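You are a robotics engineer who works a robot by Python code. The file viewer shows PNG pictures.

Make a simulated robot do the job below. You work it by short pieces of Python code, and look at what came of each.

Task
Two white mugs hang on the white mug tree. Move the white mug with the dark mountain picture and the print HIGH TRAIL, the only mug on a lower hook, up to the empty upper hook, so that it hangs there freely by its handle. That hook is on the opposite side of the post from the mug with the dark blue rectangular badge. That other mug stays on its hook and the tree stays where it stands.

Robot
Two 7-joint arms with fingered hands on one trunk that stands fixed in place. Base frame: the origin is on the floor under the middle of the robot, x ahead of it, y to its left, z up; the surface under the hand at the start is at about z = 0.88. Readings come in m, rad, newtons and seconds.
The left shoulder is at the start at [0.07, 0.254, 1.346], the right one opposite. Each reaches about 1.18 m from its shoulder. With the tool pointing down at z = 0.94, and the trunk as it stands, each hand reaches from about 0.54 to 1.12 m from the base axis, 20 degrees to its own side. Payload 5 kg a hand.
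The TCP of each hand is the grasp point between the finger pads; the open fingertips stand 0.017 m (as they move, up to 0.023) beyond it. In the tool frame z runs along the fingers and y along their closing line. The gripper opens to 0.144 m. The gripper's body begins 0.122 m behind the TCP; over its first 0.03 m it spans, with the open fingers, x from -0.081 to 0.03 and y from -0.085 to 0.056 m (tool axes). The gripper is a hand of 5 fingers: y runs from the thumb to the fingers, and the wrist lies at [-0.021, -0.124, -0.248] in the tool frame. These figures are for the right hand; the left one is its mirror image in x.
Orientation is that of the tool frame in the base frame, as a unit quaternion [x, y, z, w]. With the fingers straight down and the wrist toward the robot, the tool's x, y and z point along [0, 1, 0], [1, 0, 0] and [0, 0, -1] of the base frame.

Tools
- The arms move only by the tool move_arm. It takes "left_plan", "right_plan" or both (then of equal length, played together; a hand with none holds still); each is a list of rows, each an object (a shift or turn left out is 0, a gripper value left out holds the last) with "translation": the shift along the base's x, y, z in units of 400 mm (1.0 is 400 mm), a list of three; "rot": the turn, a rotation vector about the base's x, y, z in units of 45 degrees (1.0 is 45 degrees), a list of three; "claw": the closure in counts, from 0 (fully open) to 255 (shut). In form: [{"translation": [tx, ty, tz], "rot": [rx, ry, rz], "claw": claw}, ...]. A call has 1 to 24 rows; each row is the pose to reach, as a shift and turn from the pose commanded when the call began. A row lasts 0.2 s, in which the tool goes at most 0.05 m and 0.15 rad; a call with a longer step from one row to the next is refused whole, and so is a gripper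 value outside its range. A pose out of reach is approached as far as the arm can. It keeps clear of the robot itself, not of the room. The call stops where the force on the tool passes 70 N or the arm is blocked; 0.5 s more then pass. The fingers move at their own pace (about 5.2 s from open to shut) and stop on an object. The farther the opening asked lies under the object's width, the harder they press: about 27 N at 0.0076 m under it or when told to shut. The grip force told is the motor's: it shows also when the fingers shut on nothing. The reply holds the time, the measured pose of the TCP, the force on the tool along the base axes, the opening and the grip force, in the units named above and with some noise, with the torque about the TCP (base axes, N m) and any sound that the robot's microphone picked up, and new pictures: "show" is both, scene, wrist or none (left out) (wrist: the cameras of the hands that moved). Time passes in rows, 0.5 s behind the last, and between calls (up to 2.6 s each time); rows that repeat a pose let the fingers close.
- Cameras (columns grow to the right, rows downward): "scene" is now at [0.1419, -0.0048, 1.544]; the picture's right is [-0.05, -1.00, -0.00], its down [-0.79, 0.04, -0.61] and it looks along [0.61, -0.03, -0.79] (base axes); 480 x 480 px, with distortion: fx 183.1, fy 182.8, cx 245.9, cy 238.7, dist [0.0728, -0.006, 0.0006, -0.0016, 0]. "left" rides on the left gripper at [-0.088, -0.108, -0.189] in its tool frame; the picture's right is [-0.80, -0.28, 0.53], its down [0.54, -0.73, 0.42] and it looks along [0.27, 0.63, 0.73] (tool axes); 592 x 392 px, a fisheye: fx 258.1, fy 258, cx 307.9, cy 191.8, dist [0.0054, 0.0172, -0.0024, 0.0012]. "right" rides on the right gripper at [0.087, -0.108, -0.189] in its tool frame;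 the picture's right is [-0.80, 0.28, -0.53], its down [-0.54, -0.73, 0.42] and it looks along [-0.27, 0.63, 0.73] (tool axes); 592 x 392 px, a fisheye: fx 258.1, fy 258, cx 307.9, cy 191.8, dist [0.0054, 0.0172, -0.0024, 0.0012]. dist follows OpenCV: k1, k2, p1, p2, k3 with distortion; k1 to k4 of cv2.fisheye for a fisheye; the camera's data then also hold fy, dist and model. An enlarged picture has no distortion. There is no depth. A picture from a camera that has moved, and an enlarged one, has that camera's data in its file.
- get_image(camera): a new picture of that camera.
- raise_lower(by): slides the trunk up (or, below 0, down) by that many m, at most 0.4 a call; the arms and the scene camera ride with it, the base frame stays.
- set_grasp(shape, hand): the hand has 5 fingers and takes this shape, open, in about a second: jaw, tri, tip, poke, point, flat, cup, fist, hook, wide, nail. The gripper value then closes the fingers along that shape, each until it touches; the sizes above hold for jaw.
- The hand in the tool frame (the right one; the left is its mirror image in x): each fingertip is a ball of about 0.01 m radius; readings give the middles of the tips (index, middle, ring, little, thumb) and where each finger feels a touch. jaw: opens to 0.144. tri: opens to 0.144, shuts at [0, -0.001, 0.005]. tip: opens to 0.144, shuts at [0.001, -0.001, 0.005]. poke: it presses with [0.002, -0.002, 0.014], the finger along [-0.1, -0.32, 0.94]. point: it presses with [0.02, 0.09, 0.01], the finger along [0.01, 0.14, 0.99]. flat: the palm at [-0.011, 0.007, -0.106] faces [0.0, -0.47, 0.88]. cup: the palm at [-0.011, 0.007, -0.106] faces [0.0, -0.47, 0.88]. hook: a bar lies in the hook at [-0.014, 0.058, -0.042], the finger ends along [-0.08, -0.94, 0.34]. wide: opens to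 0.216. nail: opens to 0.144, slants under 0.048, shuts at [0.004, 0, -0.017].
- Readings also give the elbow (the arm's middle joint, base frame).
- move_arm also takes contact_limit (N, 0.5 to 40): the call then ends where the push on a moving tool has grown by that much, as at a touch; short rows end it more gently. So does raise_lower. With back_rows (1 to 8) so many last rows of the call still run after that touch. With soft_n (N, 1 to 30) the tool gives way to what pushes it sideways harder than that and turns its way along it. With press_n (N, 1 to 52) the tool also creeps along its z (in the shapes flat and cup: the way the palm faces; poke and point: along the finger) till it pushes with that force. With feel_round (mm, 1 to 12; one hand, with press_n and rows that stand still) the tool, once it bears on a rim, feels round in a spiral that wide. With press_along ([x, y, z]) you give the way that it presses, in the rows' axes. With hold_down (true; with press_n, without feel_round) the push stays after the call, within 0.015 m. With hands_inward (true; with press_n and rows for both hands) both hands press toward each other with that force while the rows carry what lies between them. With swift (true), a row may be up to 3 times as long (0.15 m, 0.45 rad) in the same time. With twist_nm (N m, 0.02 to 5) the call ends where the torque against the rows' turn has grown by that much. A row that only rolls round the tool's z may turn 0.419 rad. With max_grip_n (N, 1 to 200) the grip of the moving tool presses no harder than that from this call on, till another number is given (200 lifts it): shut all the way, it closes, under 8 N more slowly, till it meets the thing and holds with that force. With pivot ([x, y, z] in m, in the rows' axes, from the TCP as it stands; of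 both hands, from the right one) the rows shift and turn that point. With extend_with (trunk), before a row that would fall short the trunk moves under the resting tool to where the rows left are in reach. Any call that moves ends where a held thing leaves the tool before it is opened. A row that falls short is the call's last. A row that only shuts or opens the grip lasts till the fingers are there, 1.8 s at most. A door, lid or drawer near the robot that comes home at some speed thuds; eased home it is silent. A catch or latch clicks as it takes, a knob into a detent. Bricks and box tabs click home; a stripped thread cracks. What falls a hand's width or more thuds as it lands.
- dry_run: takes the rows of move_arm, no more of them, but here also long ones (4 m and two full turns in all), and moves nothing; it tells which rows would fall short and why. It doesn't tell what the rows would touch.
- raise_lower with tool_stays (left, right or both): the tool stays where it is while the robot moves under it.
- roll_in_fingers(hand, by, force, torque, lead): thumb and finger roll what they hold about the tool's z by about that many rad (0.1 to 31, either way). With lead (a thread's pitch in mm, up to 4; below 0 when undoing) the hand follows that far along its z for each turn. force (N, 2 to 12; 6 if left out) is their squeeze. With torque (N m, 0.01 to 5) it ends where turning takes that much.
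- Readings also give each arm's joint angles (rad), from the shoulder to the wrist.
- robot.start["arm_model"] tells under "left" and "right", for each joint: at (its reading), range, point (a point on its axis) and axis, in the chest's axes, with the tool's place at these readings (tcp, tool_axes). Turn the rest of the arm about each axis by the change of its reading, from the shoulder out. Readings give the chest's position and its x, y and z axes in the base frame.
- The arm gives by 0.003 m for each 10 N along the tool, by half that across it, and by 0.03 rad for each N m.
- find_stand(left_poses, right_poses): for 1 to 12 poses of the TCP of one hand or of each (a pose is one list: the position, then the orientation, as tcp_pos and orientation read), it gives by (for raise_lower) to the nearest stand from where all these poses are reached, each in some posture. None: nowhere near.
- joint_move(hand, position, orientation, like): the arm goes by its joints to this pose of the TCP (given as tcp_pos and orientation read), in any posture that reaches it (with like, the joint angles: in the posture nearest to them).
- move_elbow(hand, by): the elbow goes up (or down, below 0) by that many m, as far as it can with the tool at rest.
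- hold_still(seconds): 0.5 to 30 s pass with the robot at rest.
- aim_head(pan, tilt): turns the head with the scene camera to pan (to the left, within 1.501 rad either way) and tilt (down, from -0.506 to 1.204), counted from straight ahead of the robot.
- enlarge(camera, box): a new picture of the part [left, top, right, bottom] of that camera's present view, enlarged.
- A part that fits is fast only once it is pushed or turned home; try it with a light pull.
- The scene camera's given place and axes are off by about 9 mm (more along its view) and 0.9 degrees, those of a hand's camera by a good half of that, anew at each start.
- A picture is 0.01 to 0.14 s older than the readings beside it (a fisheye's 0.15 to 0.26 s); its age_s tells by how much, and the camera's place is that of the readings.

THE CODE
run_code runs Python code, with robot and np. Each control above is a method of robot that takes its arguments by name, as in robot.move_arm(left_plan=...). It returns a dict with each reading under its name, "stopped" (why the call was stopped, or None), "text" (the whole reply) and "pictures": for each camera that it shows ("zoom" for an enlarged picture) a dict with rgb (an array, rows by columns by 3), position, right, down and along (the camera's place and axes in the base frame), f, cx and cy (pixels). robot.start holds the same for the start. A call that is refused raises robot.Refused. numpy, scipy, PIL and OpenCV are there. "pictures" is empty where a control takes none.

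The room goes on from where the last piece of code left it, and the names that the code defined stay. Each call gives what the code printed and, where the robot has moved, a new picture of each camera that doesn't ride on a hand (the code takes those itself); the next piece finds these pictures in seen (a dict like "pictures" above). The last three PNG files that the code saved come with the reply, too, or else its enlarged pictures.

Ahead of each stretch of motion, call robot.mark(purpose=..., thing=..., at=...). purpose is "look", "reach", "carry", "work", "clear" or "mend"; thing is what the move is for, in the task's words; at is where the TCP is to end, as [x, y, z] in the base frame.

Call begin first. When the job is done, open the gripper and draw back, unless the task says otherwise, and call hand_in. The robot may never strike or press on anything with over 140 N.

Request:
begin()

```text
The code runs in /workdir/runs/start0.
time: 0.0
left_tcp_pos: [0.7497, 0.35, 1.2661]
left_orientation: [0.707, 0.708, -0.001, -0.001]
left_wrist_force: [-0.6, 1.0, 1.4]
left_wrist_torque: [-0.02, 0.05, -0.02]
left_finger_gap: 0.1435
left_grip_force: 0.1
left_shape: jaw
left_fingertips: [[-0.0083, 0.0811, 0.0043], [0.0152, 0.0822, 0.0058], [0.0388, 0.0833, 0.0004], [0.0602, 0.0798, -0.0266], [-0.0003, -0.0831, 0.0032]]
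left_joint angles: [0.991, 0.599, -0.239, 1.89, 0.721, -2.019, 0.415]
left_elbow: [0.4161, 0.5122, 1.1598]
right_tcp_pos: [0.7515, -0.3618, 1.304]
right_orientation: [0.707, 0.707, -0.001, -0.001]
right_wrist_force: [-0.2, 0.0, 0.1]
right_wrist_torque: [-0.02, -0.05, 0.01]
right_finger_gap: 0.1437
right_grip_force: 0.0
right_shape: jaw
right_fingertips: [[0.009, 0.0806, 0.0048], [-0.0158, 0.0818, 0.0058], [-0.039, 0.0829, 0.0002], [-0.0604, 0.0797, -0.0261], [0.0, -0.0831, 0.0034]]
right_joint angles: [1.401, 0.986, -0.86, 1.843, -1.977, 1.662, -2.461]
right_elbow: [0.3487, -0.6289, 1.3202]
trunk travel left (down, up): [-0.443, 0.497]
chest position: [0.008, -0.0008, 1.3459]
chest axes: [[1.0, 0.0004, -0.0059], [-0.0004, 1.0, 0.0004], [0.0059, -0.0004, 1.0]]
head pan, tilt: [-0.051, 0.909]
at 0 s; pictures: scene
```

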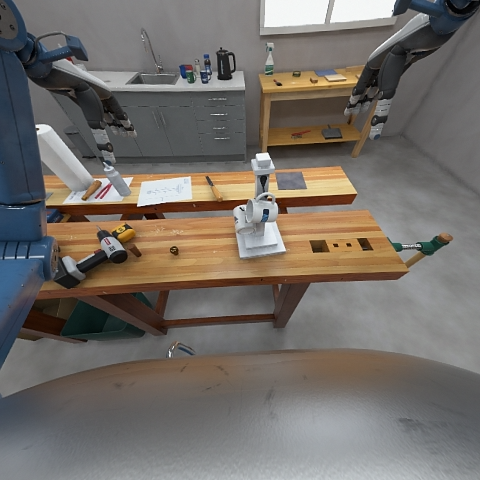

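```python
from PIL import Image
import json
print(robot.start.keys())
print({k:v for k,v in robot.start['pictures']['scene'].items() if k!='rgb'})
print(json.dumps(robot.start['arm_model'],default=lambda x: np.array(x).tolist()))
r=robot.enlarge(camera='scene',box=[200,145,320,265])
z0=r['pictures']['zoom']
print(r['text']); print({k:v for k,v in z0.items() if k!='rgb'}, z0['rgb'].shape)
Image.fromarray(z0['rgb']).save('z0.png')
L0=robot.get_image(camera='left')['pictures']['left']
R0=robot.get_image(camera='right')['pictures']['right']
Image.fromarray(L0['rgb']).save('l0.png')
Image.fromarray(R0['rgb']).save('r0.png')
print({k:v for k,v in L0.items() if k!='rgb'})
print({k:v for k,v in R0.items() if k!='rgb'})
```

```text
dict_keys(['stopped', 'text', 'time', 'left_tcp_pos', 'left_orientation', 'left_wrist_force', 'left_wrist_torque', 'left_finger_gap', 'left_grip_force', 'left_shape', 'left_fingertips', 'left_joint angles', 'left_elbow', 'right_tcp_pos', 'right_orientation', 'right_wrist_force', 'right_wrist_torque', 'right_finger_gap', 'right_grip_force', 'right_shape', 'right_fingertips', 'right_joint angles', 'right_elbow', 'trunk travel left (down, up)', 'chest position', 'chest axes', 'head pan, tilt', 'pictures', 'arm_model'])
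{'position': array([ 0.1419, -0.0048,  1.544 ]), 'right': array([-5.080e-02, -9.987e-01, -1.000e-04]), 'down': array([-0.7916,  0.0403, -0.6097]), 'along': array([ 0.6089, -0.0309, -0.7926]), 'f': 183.1, 'cx': 245.9, 'cy': 238.7, 'fy': 182.8, 'dist': array([ 0.0728, -0.006 ,  0.0006, -0.0016,  0.    ]), 'model': 'radial', 'age_s': 0.027}
{"left": {"at": [0.99135, 0.59865, -0.23998, 1.88984, 0.721, -2.019, 0.41504], "range": [[-1.15192, 2.96706], [-0.40143, 2.56563], [-2.56563, 2.56563], [0.03491, 2.51327], [-2.86234, 2.86234], [-2.00713, 2.00713], [-3.00197, 3.00197]], "point": [[0.0621, 0.1722, 0.0007], [0.0621, 0.2542, 0.0007], [0.1595, 0.3333, -0.0622], [0.4093, 0.511, -0.183], [0.4934, 0.4775, -0.0728], [0.6079, 0.3709, 0.1759], [0.6414, 0.3709, 0.1323]], "axis": [[0.0, -1.0, 0.0004], [0.5426, 0.0003, 0.84], [-0.6939, -0.5634, 0.4485], [0.3309, -0.8026, -0.4963], [-0.3897, 0.3628, -0.8465], [-0.3188, -0.9154, -0.2456], [-0.6098, -0.0003, 0.7926]], "slides": [false, false, false, false, false, false, false], "tcp": [0.7347, 0.3497, -0.0711], "tool_axes": [[-0.0008, 1.0, -0.0002], [0.9999, 0.0009, 0.01], [0.01, -0.0002, -1.0]]}, "right": {"at": [1.40063, 0.98663, -0.86062, 1.84237, -1.97693, 1.66155, -2.46126], "range": [[-1.15192, 2.96706], [-0.40143, 2.56563], [-2.56563, 2.56563], [0.03491, 2.51327], [-2.86234, 2.86234], [-2.00713, 2.00713], [-3.00197, 3.00197]], "point": [[0.0621, -0.1712, 0.0009], [0.0621, -0.2532, 0.0009], [0.1385, -0.3703, -0.0117], [0.3424, -0.6289, -0.0222], [0.4449, -0.5666, 0.0551], [0.6088, -0.3824, 0.2148], [0.6423, -0.3825, 0.1713]], "axis": [[0.0, -1.0, 0.0004], [-0.1635, -0.0004, -0.9865], [0.544, -0.8342, -0.0898], [-0.4125, -0.3592, 0.8371], [0.558, 0.6268, 0.5439], [-0.4986, 0.7771, -0.3841], [0.6101, -0.0002, -0.7923]], "slides": [false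, false, false, false, false, false, false], "tcp": [0.7356, -0.3612, -0.0321], "tool_axes": [[-0.0003, 1.0, -0.0005], [0.9999, 0.0003, 0.0104], [0.0104, -0.0004, -0.9999]]}}
4.04 times; it has an f, cx and cy of its own
{'position': array([ 0.1419, -0.0048,  1.544 ]), 'right': array([-5.080e-02, -9.987e-01, -1.000e-04]), 'down': array([-0.7916,  0.0403, -0.6097]), 'along': array([ 0.6089, -0.0309, -0.7926]), 'f': 739.1, 'cx': 183.9, 'cy': 372.9, 'age_s': 0.027} (480, 480, 3)
{'position': array([0.6421, 0.2616, 1.4536]), 'right': array([-0.2848, -0.7961, -0.534 ]), 'down': array([-0.7274,  0.5423, -0.4204]), 'along': array([ 0.6243,  0.2687, -0.7335]), 'f': 258.1, 'cx': 307.9, 'cy': 191.8, 'fy': 258.0, 'dist': array([ 0.0054,  0.0172, -0.0024,  0.0012]), 'model': 'fisheye', 'age_s': 0.233}
{'position': array([ 0.6437, -0.2752,  1.4939]), 'right': array([ 0.2866, -0.7956,  0.5337]), 'down': array([-0.7252, -0.5442, -0.4218]), 'along': array([ 0.626 , -0.2661, -0.733 ]), 'f': 258.1, 'cx': 307.9, 'cy': 191.8, 'fy': 258.0, 'dist': array([ 0.0054,  0.0172, -0.0024,  0.0012]), 'model': 'fisheye', 'age_s': 0.178}
at 0 s; pictures: z0.png, l0.png, r0.png
```

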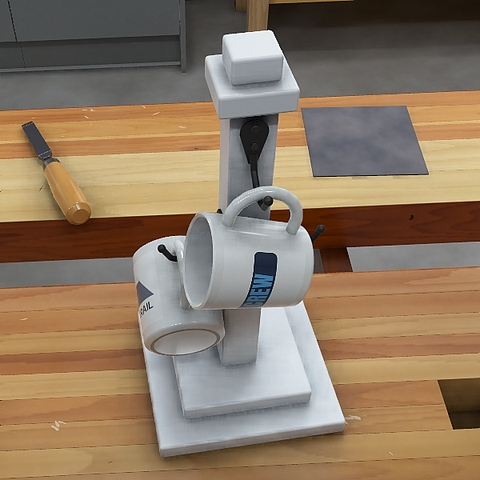

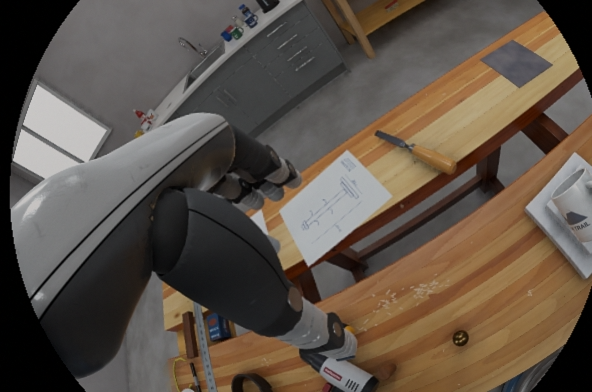

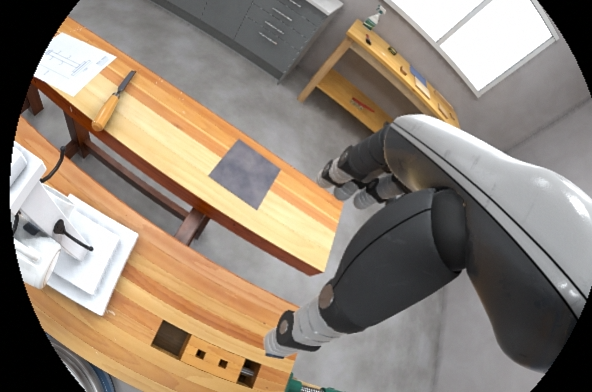

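```python
def info(p): return {k:(np.round(v,4).tolist() if isinstance(v,np.ndarray) else v) for k,v in p.items() if k!='rgb'}
def zoom(cam,box,name,scale=2):
    r=robot.enlarge(camera=cam,box=box)
    p=r['pictures']['zoom']
    im=Image.fromarray(p['rgb'])
    im=im.resize((im.width*scale,im.height*scale),Image.LANCZOS)
    im.save(name+'.png')
    print(name,r['text'],p['rgb'].shape,info(p))
    return p
z1=zoom('scene',[220,180,300,260],'z1')
zl=zoom('left',[492,140,592,290],'zl')
zr=zoom('right',[0,130,160,320],'zr')
```

```text
z1 6.03 times; it has an f, cx and cy of its own (480, 480, 3) {'position': [0.1419, -0.0048, 1.544], 'right': [-0.0508, -0.9987, -0.0001], 'down': [-0.7916, 0.0403, -0.6097], 'along': [0.6089, -0.0309, -0.7926], 'f': 1103.2, 'cx': 155.7, 'cy': 351.6, 'age_s': 0.027}
zl 0.92 times; it has an f, cx and cy of its own (592, 592, 3) {'position': [0.6421, 0.2616, 1.4536], 'right': [-0.2848, -0.7961, -0.534], 'down': [-0.7274, 0.5423, -0.4204], 'along': [0.6243, 0.2687, -0.7335], 'f': 238.1, 'cx': 81.3, 'cy': 81.3, 'age_s': 0.233}
zr 0.53 times; it has an f, cx and cy of its own (592, 592, 3) {'position': [0.6437, -0.2752, 1.4939], 'right': [0.2866, -0.7956, 0.5337], 'down': [-0.7252, -0.5442, -0.4218], 'along': [0.626, -0.2661, -0.733], 'f': 138.0, 'cx': 295.8, 'cy': 295.8, 'age_s': 0.178}
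at 0 s; pictures: z1.png, zl.png, zr.png
```

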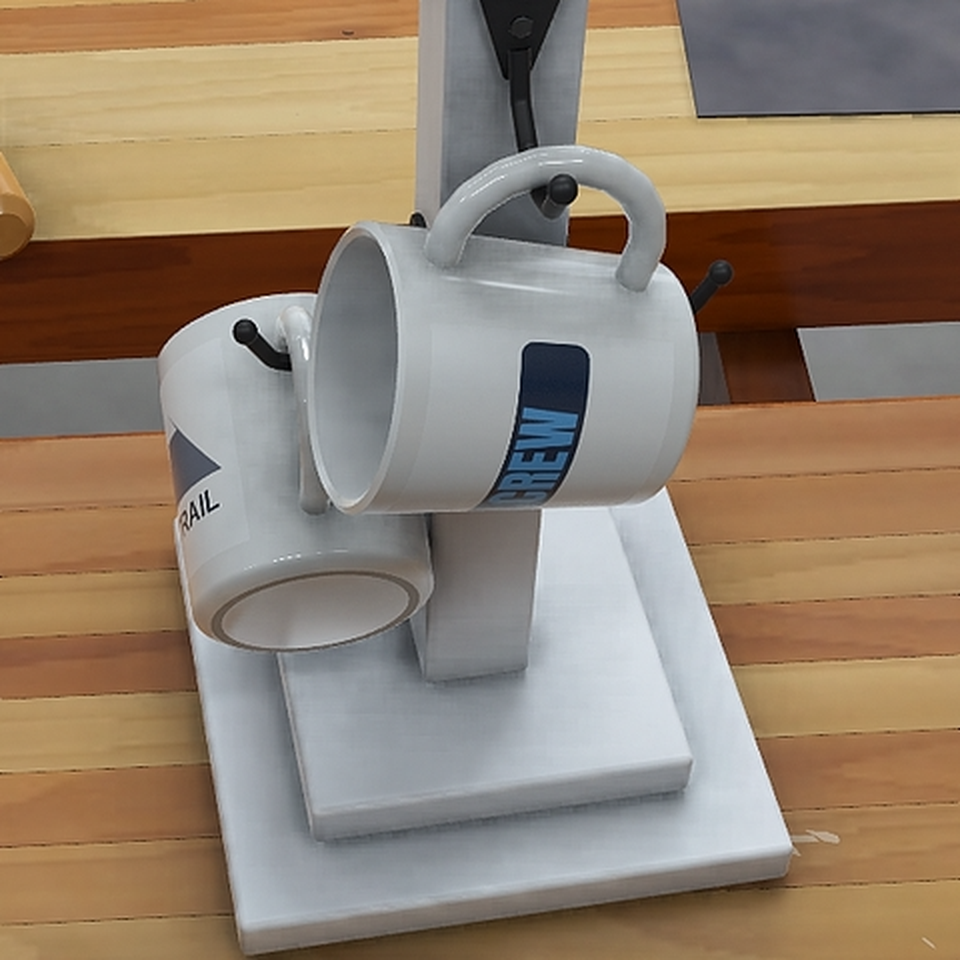

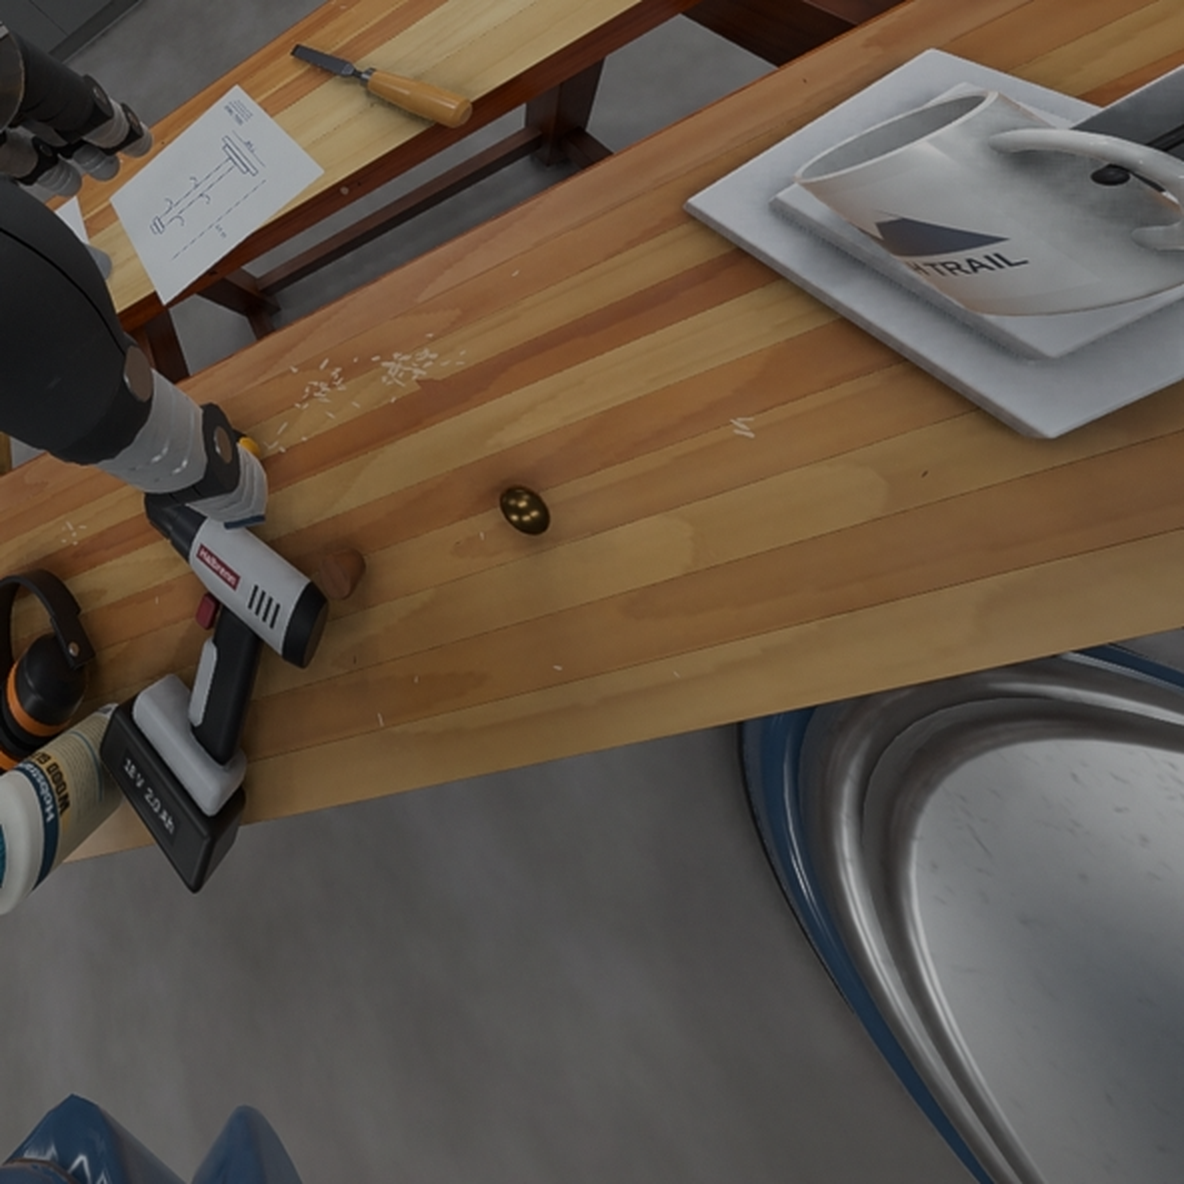

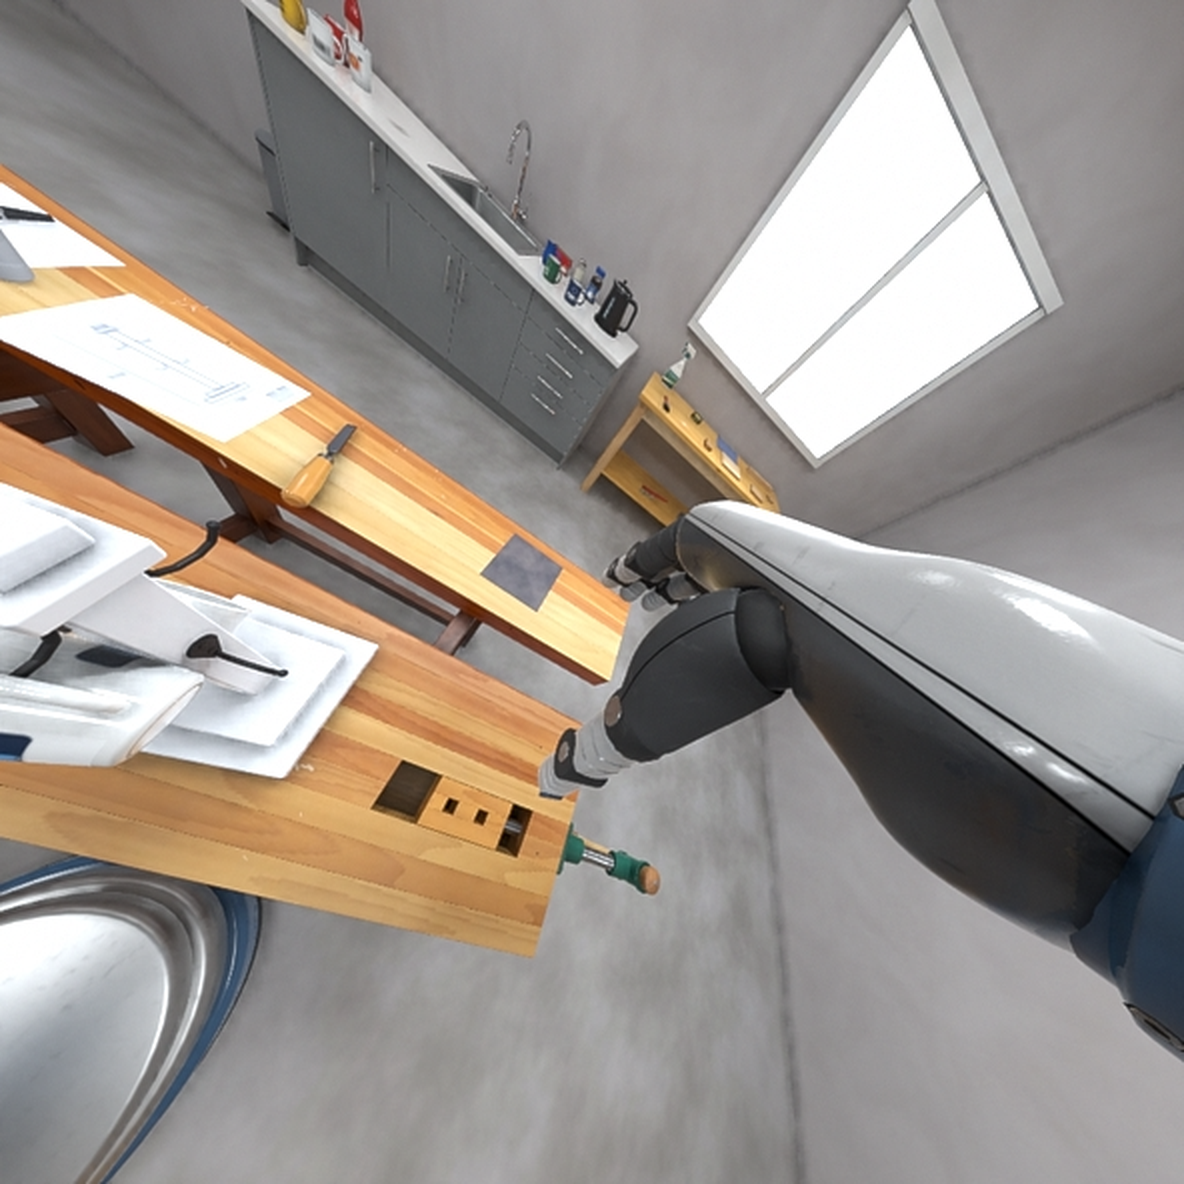

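```python
zl1=zoom('left',[545,160,592,245],'zl1')
zr1=zoom('right',[10,135,100,270],'zr1')
z2=zoom('scene',[225,145,305,225],'z2')
```

```text
zl1 3.80 times; it has an f, cx and cy of its own (592, 592, 3) {'position': [0.6421, 0.2616, 1.4536], 'right': [-0.2848, -0.7961, -0.534], 'down': [-0.7274, 0.5423, -0.4204], 'along': [0.6243, 0.2687, -0.7335], 'f': 981.1, 'cx': -1250.2, 'cy': 224.8, 'age_s': 0.233}
zr1 0.53 times; it has an f, cx and cy of its own (592, 592, 3) {'position': [0.6437, -0.2752, 1.4939], 'right': [0.2866, -0.7956, 0.5337], 'down': [-0.7252, -0.5442, -0.4218], 'along': [0.626, -0.2661, -0.733], 'f': 138.0, 'cx': 295.8, 'cy': 295.8, 'age_s': 0.178}
z2 6.03 times; it has an f, cx and cy of its own (480, 480, 3) {'position': [0.1419, -0.0048, 1.544], 'right': [-0.0508, -0.9987, -0.0001], 'down': [-0.7916, 0.0403, -0.6097], 'along': [0.6089, -0.0309, -0.7926], 'f': 1104.2, 'cx': 125.7, 'cy': 559.3, 'age_s': 0.027}
at 0 s; pictures: zl1.png, zr1.png, z2.png
```

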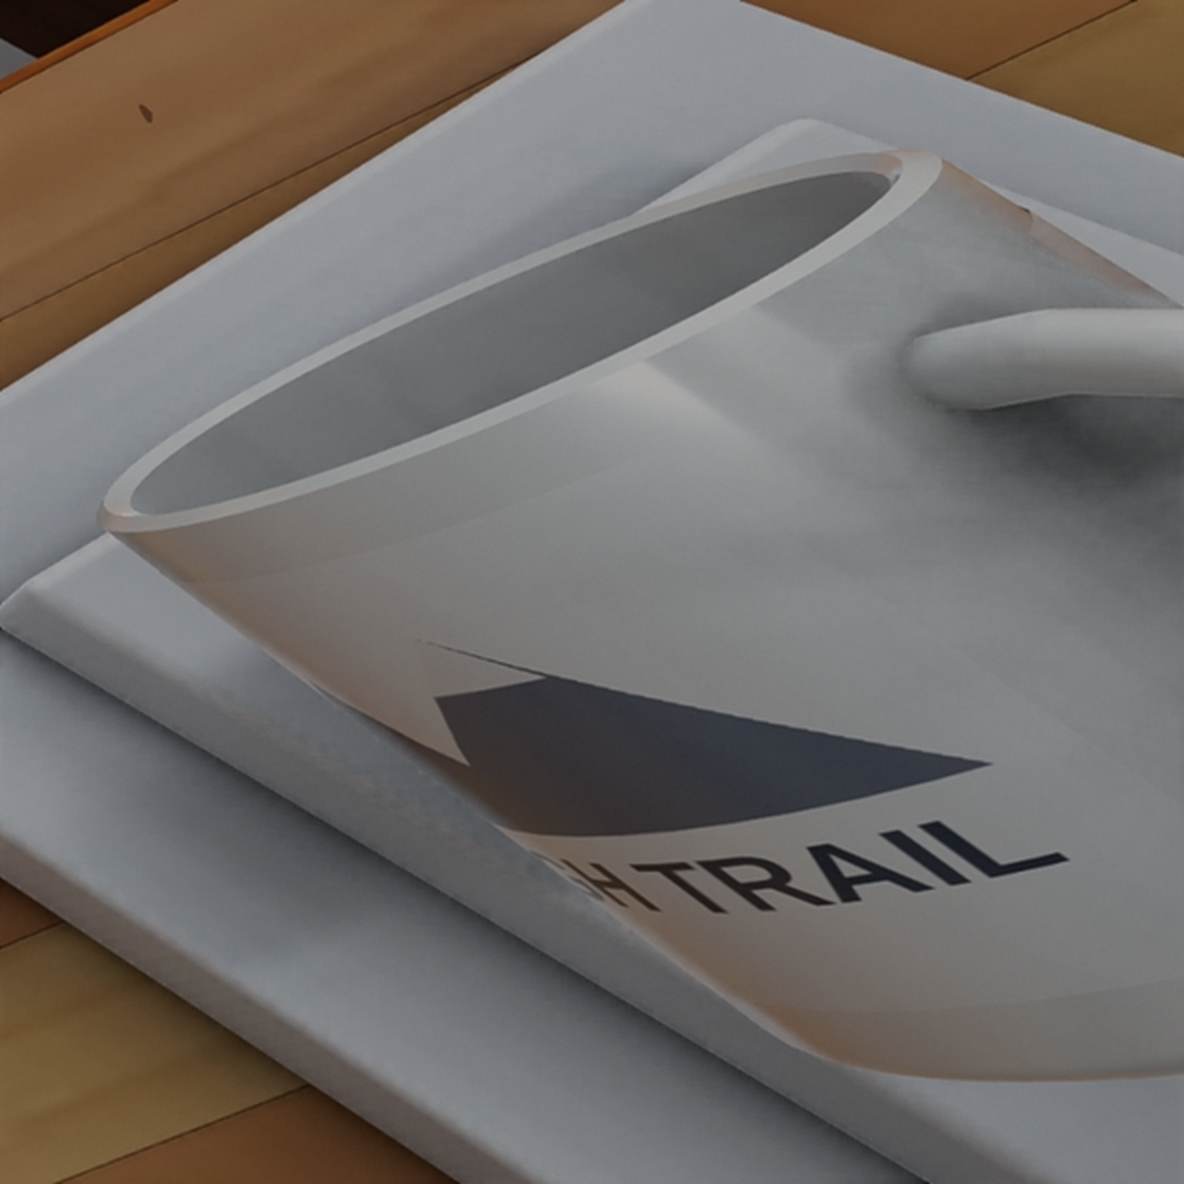

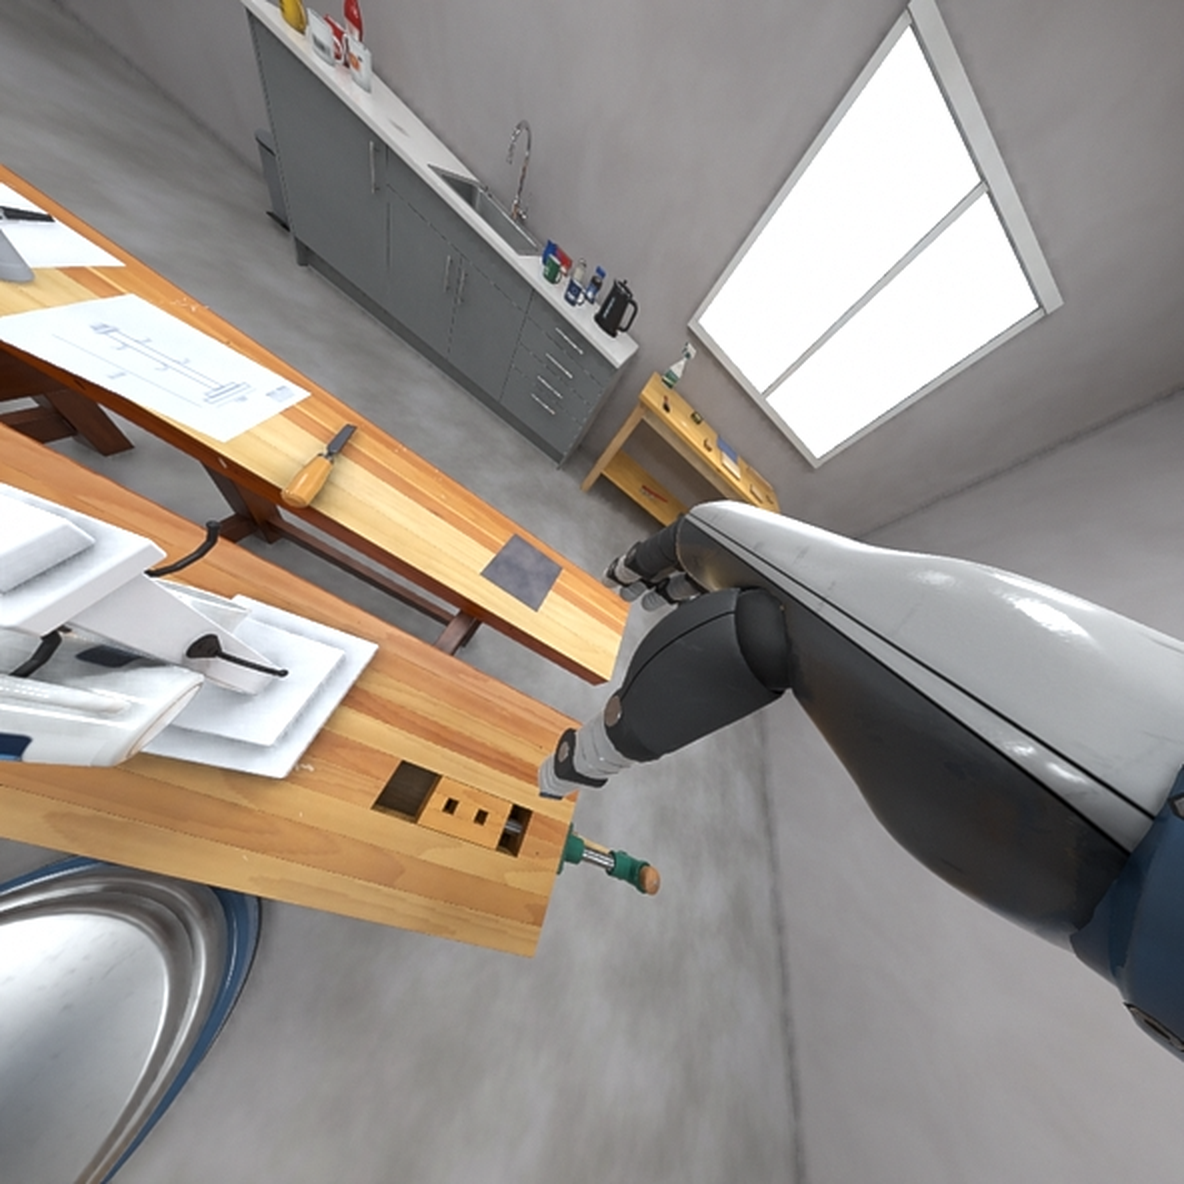

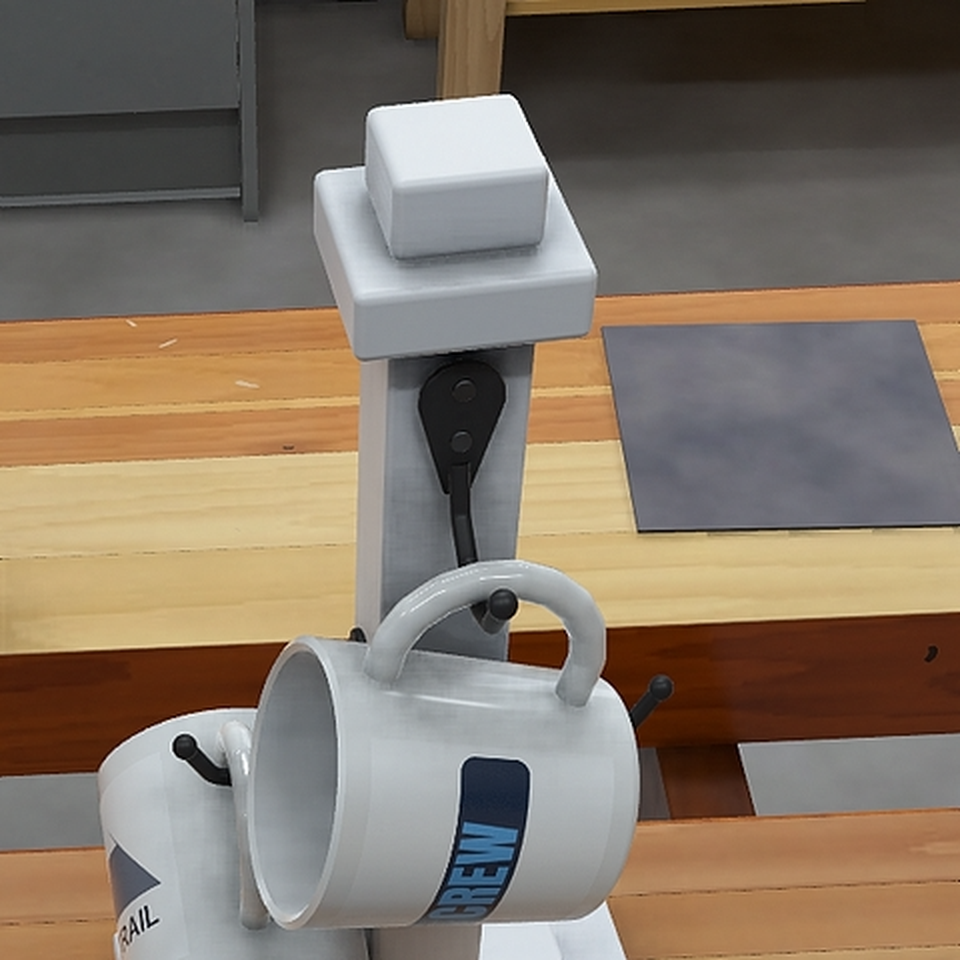

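```python
zr2=zoom('right',[35,140,80,190],'zr2')
zr3=zoom('right',[45,205,105,265],'zr3')
zr4=zoom('right',[60,210,160,325],'zr4')
```

```text
zr2 4.39 times; it has an f, cx and cy of its own (592, 592, 3) {'position': [0.6437, -0.2752, 1.4939], 'right': [0.2866, -0.7956, 0.5337], 'down': [-0.7252, -0.5442, -0.4218], 'along': [0.626, -0.2661, -0.733], 'f': 1133.1, 'cx': 1938.8, 'cy': 485.3, 'age_s': 0.178}
zr3 3.67 times; it has an f, cx and cy of its own (592, 592, 3) {'position': [0.6437, -0.2752, 1.4939], 'right': [0.2866, -0.7956, 0.5337], 'down': [-0.7252, -0.5442, -0.4218], 'along': [0.626, -0.2661, -0.733], 'f': 946.0, 'cx': 1526.9, 'cy': 52.8, 'age_s': 0.178}
zr4 2.45 times; it has an f, cx and cy of its own (592, 592, 3) {'position': [0.6437, -0.2752, 1.4939], 'right': [0.2866, -0.7956, 0.5337], 'down': [-0.7252, -0.5442, -0.4218], 'along': [0.626, -0.2661, -0.733], 'f': 632.0, 'cx': 998.7, 'cy': 2.3, 'age_s': 0.178}
at 0 s; pictures: zr2.png, zr3.png, zr4.png
```

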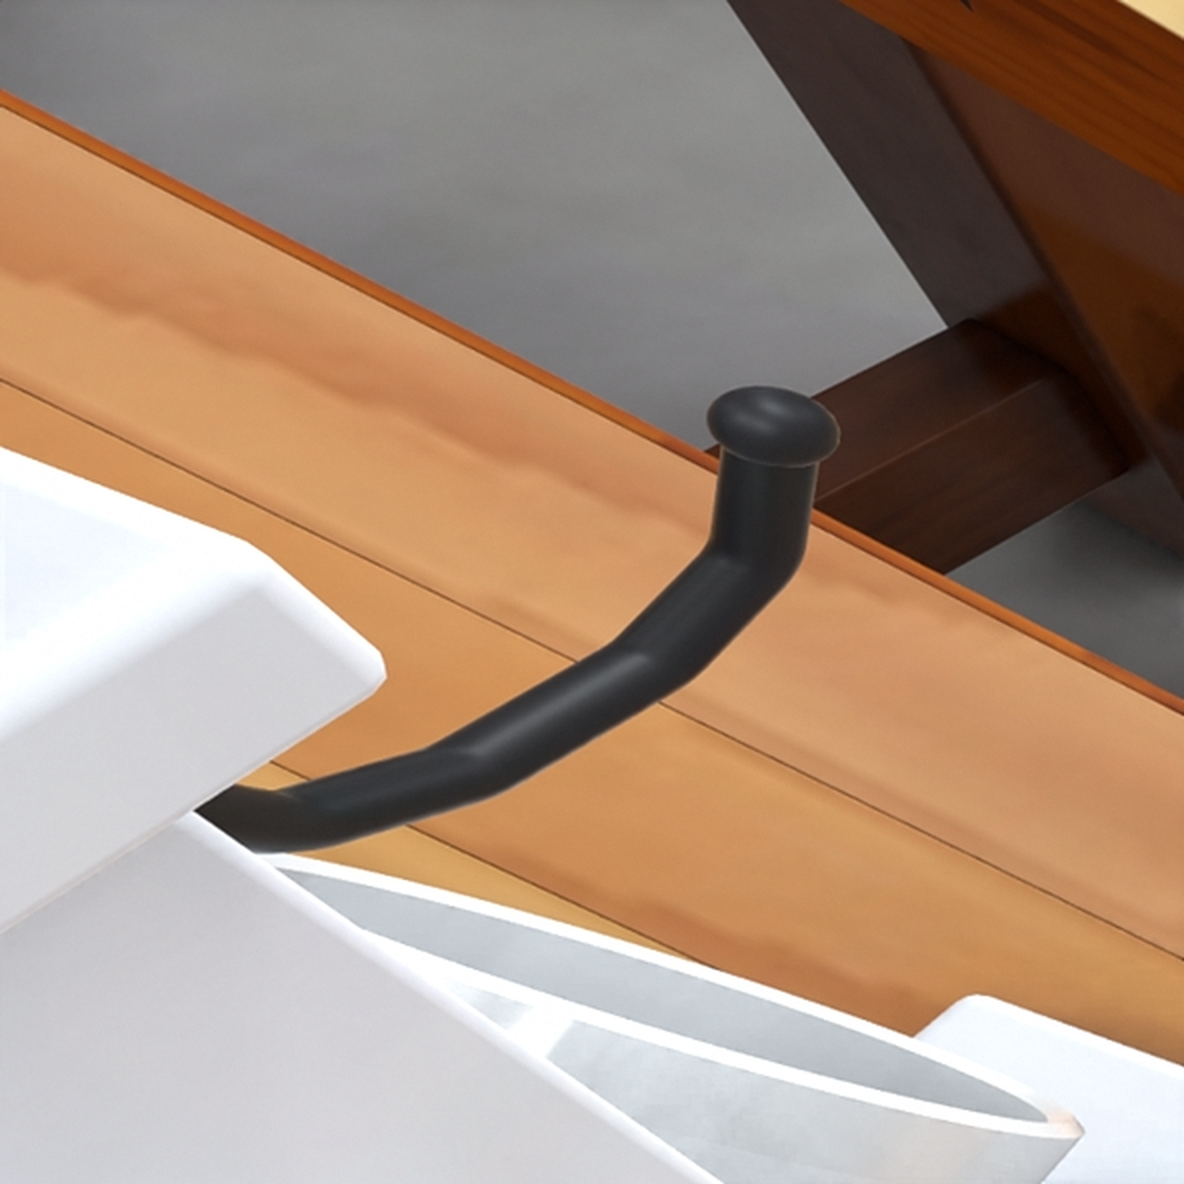

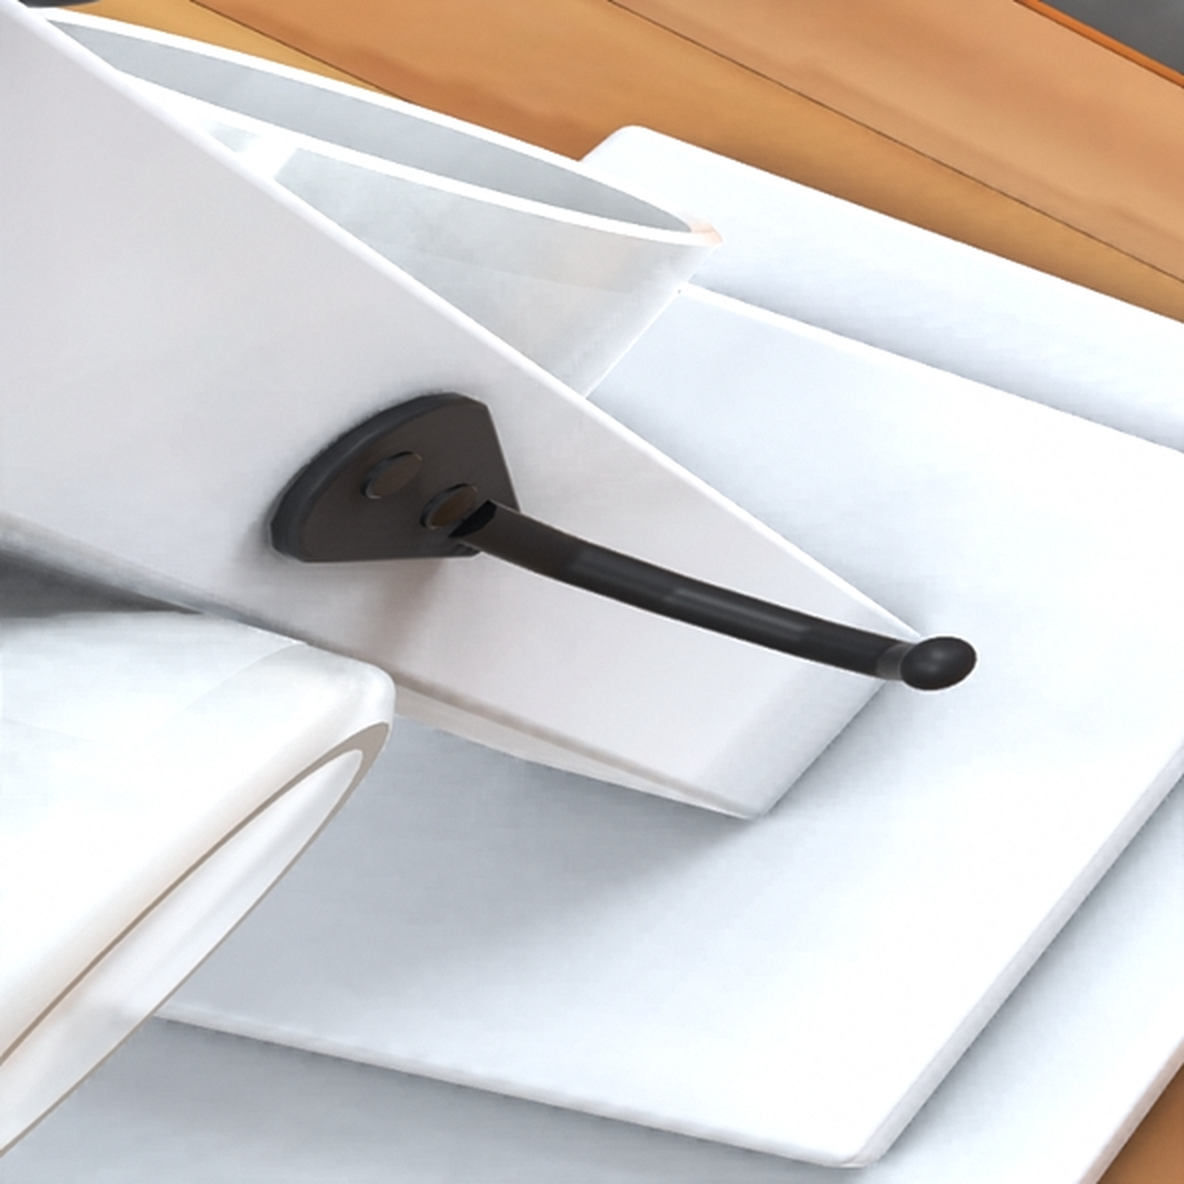

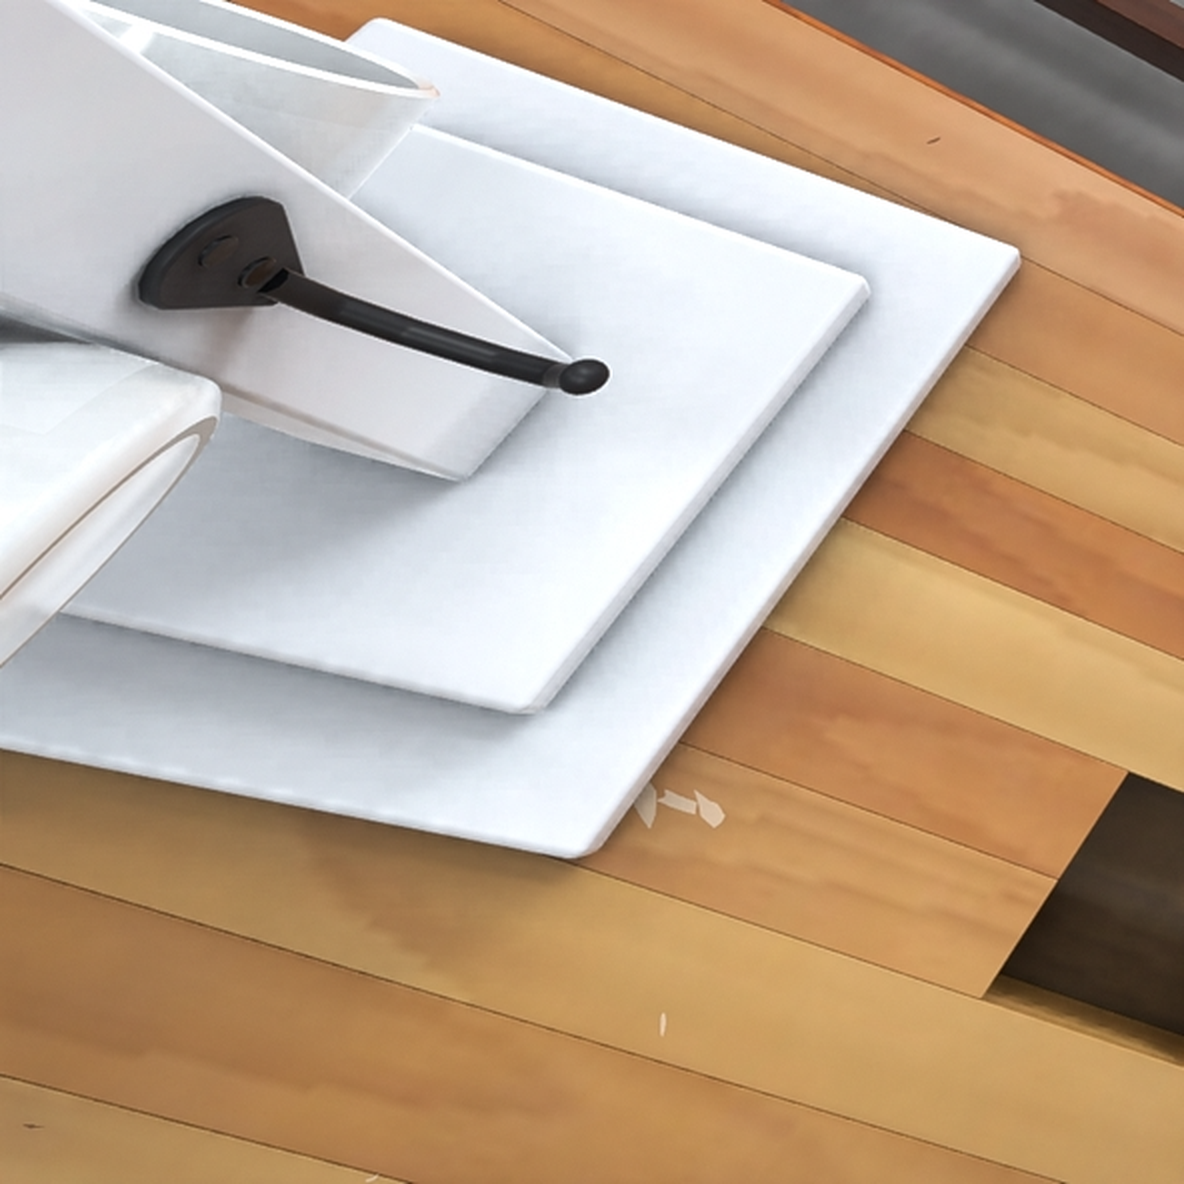

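```python
from scipy.spatial.transform import Rotation as Rot
from scipy.optimize import least_squares
import cv2
def ray(p,u,v,s=2):
    u=(u+0.5)/s-0.5; v=(v+0.5)/s-0.5
    d=np.array(p['along'])+np.array(p['right'])*(u-p['cx'])/p['f']+np.array(p['down'])*(v-p['cy'])/p.get('fy',p['f'])
    return np.array(p['position']),d/np.linalg.norm(d)
def tri(*rays):
    A=np.zeros((3,3));b=np.zeros(3)
    for o,d in rays:
        M=np.eye(3)-np.outer(d,d);A+=M;b+=M@o
    x=np.linalg.solve(A,b)
    return x,[np.linalg.norm(np.cross(x-o,d)) for o,d in rays]
def proj(p,X,s=2):
    X=np.atleast_2d(X)-np.array(p['position'])
    x=X@np.array(p['right']);y=X@np.array(p['down']);z=X@np.array(p['along'])
    if p.get('model')=='fisheye':
        r=np.hypot(x,y);th=np.arctan2(r,z);k=p['dist']
        td=th*(1+k[0]*th**2+k[1]*th**4+k[2]*th**6+k[3]*th**8)
        a=x/r*td;b=y/r*td
    elif p.get('model')=='radial':
        a=x/z;b=y/z;k=p['dist'];r2=a*a+b*b
        g=1+k[0]*r2+k[1]*r2**2
        a,b=a*g+2*k[2]*a*b+k[3]*(r2+2*a*a),b*g+k[2]*(r2+2*b*b)+2*k[3]*a*b
    else:
        a=x/z;b=y/z
    u=a*p['f']+p['cx'];v=b*p.get('fy',p['f'])+p['cy']
    return np.stack([(u+0.5)*s-0.5,(v+0.5)*s-0.5],1)
np.set_printoptions(precision=4,suppress=True)
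print('NR',tri(ray(z1,792,848),ray(zr4,585,853)))
print('NL',tri(ray(z1,241,927),ray(zl,1050,432)))
print('FL',tri(ray(zl,687,203),ray(zr4,378,20)))
print('FR',tri(ray(zl,932,49),ray(zr4,1018,250)))
print('nr',tri(ray(z1,692,757),ray(zr4,528,708)))
print('nl',tri(ray(z1,314,812),ray(zl,1055,354)))
print('fr',tri(ray(zl1,806,120),ray(zr4,865,278)))
print('Rtip',tri(ray(z1,720,272),ray(zr3,939,663)))
print('Ltip',tri(ray(z1,245,332),ray(zl,1111,175)))
print('mountain corner',tri(ray(z1,221,467),ray(zl1,992,764)))
print('L',tri(ray(z1,219,503),ray(zl1,1066,858)))
zl2=zoom('left',[580,170,592,215],'zl2')
zl3=zoom('left',[275,145,395,265],'zl3')
z3=zoom('scene',[228,198,268,238],'z3')
```

```text
NR (array([ 0.572 , -0.1879,  0.8965]), [np.float64(0.009528174332150896), np.float64(0.009528174332150904)])
NL (array([ 0.5506, -0.0007,  0.8858]), [np.float64(3.8370261216147244e-05), np.float64(3.8370261216193634e-05)])
FL (array([0.7453, 0.0341, 0.9047]), [np.float64(0.0019991701550089967), np.float64(0.0019991701550088614)])
FR (array([ 0.7678, -0.1581,  0.9068]), [np.float64(0.0017312054190690876), np.float64(0.0017312054190690399)])
nr (array([ 0.5989, -0.154 ,  0.9171]), [np.float64(0.009397823310570397), np.float64(0.00939782331057031)])
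nl (array([ 0.5843, -0.028 ,  0.9056]), [np.float64(3.2632436704124314e-05), np.float64(3.263243670402816e-05)])
fr (array([ 0.7343, -0.1316,  0.926 ]), [np.float64(0.0020594708202897214), np.float64(0.002059470820289863)])
Rtip (array([ 0.6654, -0.1518,  1.0829]), [np.float64(0.008359375289130774), np.float64(0.008359375289130937)])
Ltip (array([ 0.6498, -0.0107,  1.0741]), [np.float64(0.0011727941613737095), np.float64(0.0011727941613736224)])
mountain corner (array([ 0.6424, -0.0005,  1.021 ]), [np.float64(9.86010005537661e-06), np.float64(9.860100055484684e-06)])
L (array([0.6314, 0.0008, 1.0155]), [np.float64(0.00028228644559591593), np.float64(0.00028228644559593995)])
zl2 7.86 times; it has an f, cx and cy of its own (592, 592, 3) {'position': [0.6421, 0.2616, 1.4536], 'right': [-0.2848, -0.7961, -0.534], 'down': [-0.7274, 0.5423, -0.4204], 'along': [0.6243, 0.2687, -0.7335], 'f': 2027.8, 'cx': -3259.6, 'cy': 286.4, 'age_s': 0.233}
zl3 4.65 times; it has an f, cx and cy of its own (592, 592, 3) {'position': [0.6421, 0.2616, 1.4536], 'right': [-0.2848, -0.7961, -0.534], 'down': [-0.7274, 0.5423, -0.4204], 'along': [0.6243, 0.2687, -0.7335], 'f': 1199.1, 'cx': 158.5, 'cy': 228.4, 'age_s': 0.233}
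z3 12.00 times; it has an f, cx and cy of its own (480, 480, 3) {'position': [0.1419, -0.0048, 1.544], 'right': [-0.0508, -0.9987, -0.0001], 'down': [-0.7916, 0.0403, -0.6097], 'along': [0.6089, -0.0309, -0.7926], 'f': 2198.1, 'cx': 214.3, 'cy': 488.0, 'age_s': 0.027}
at 0 s; pictures: zl2.png, zl3.png, z3.png
```

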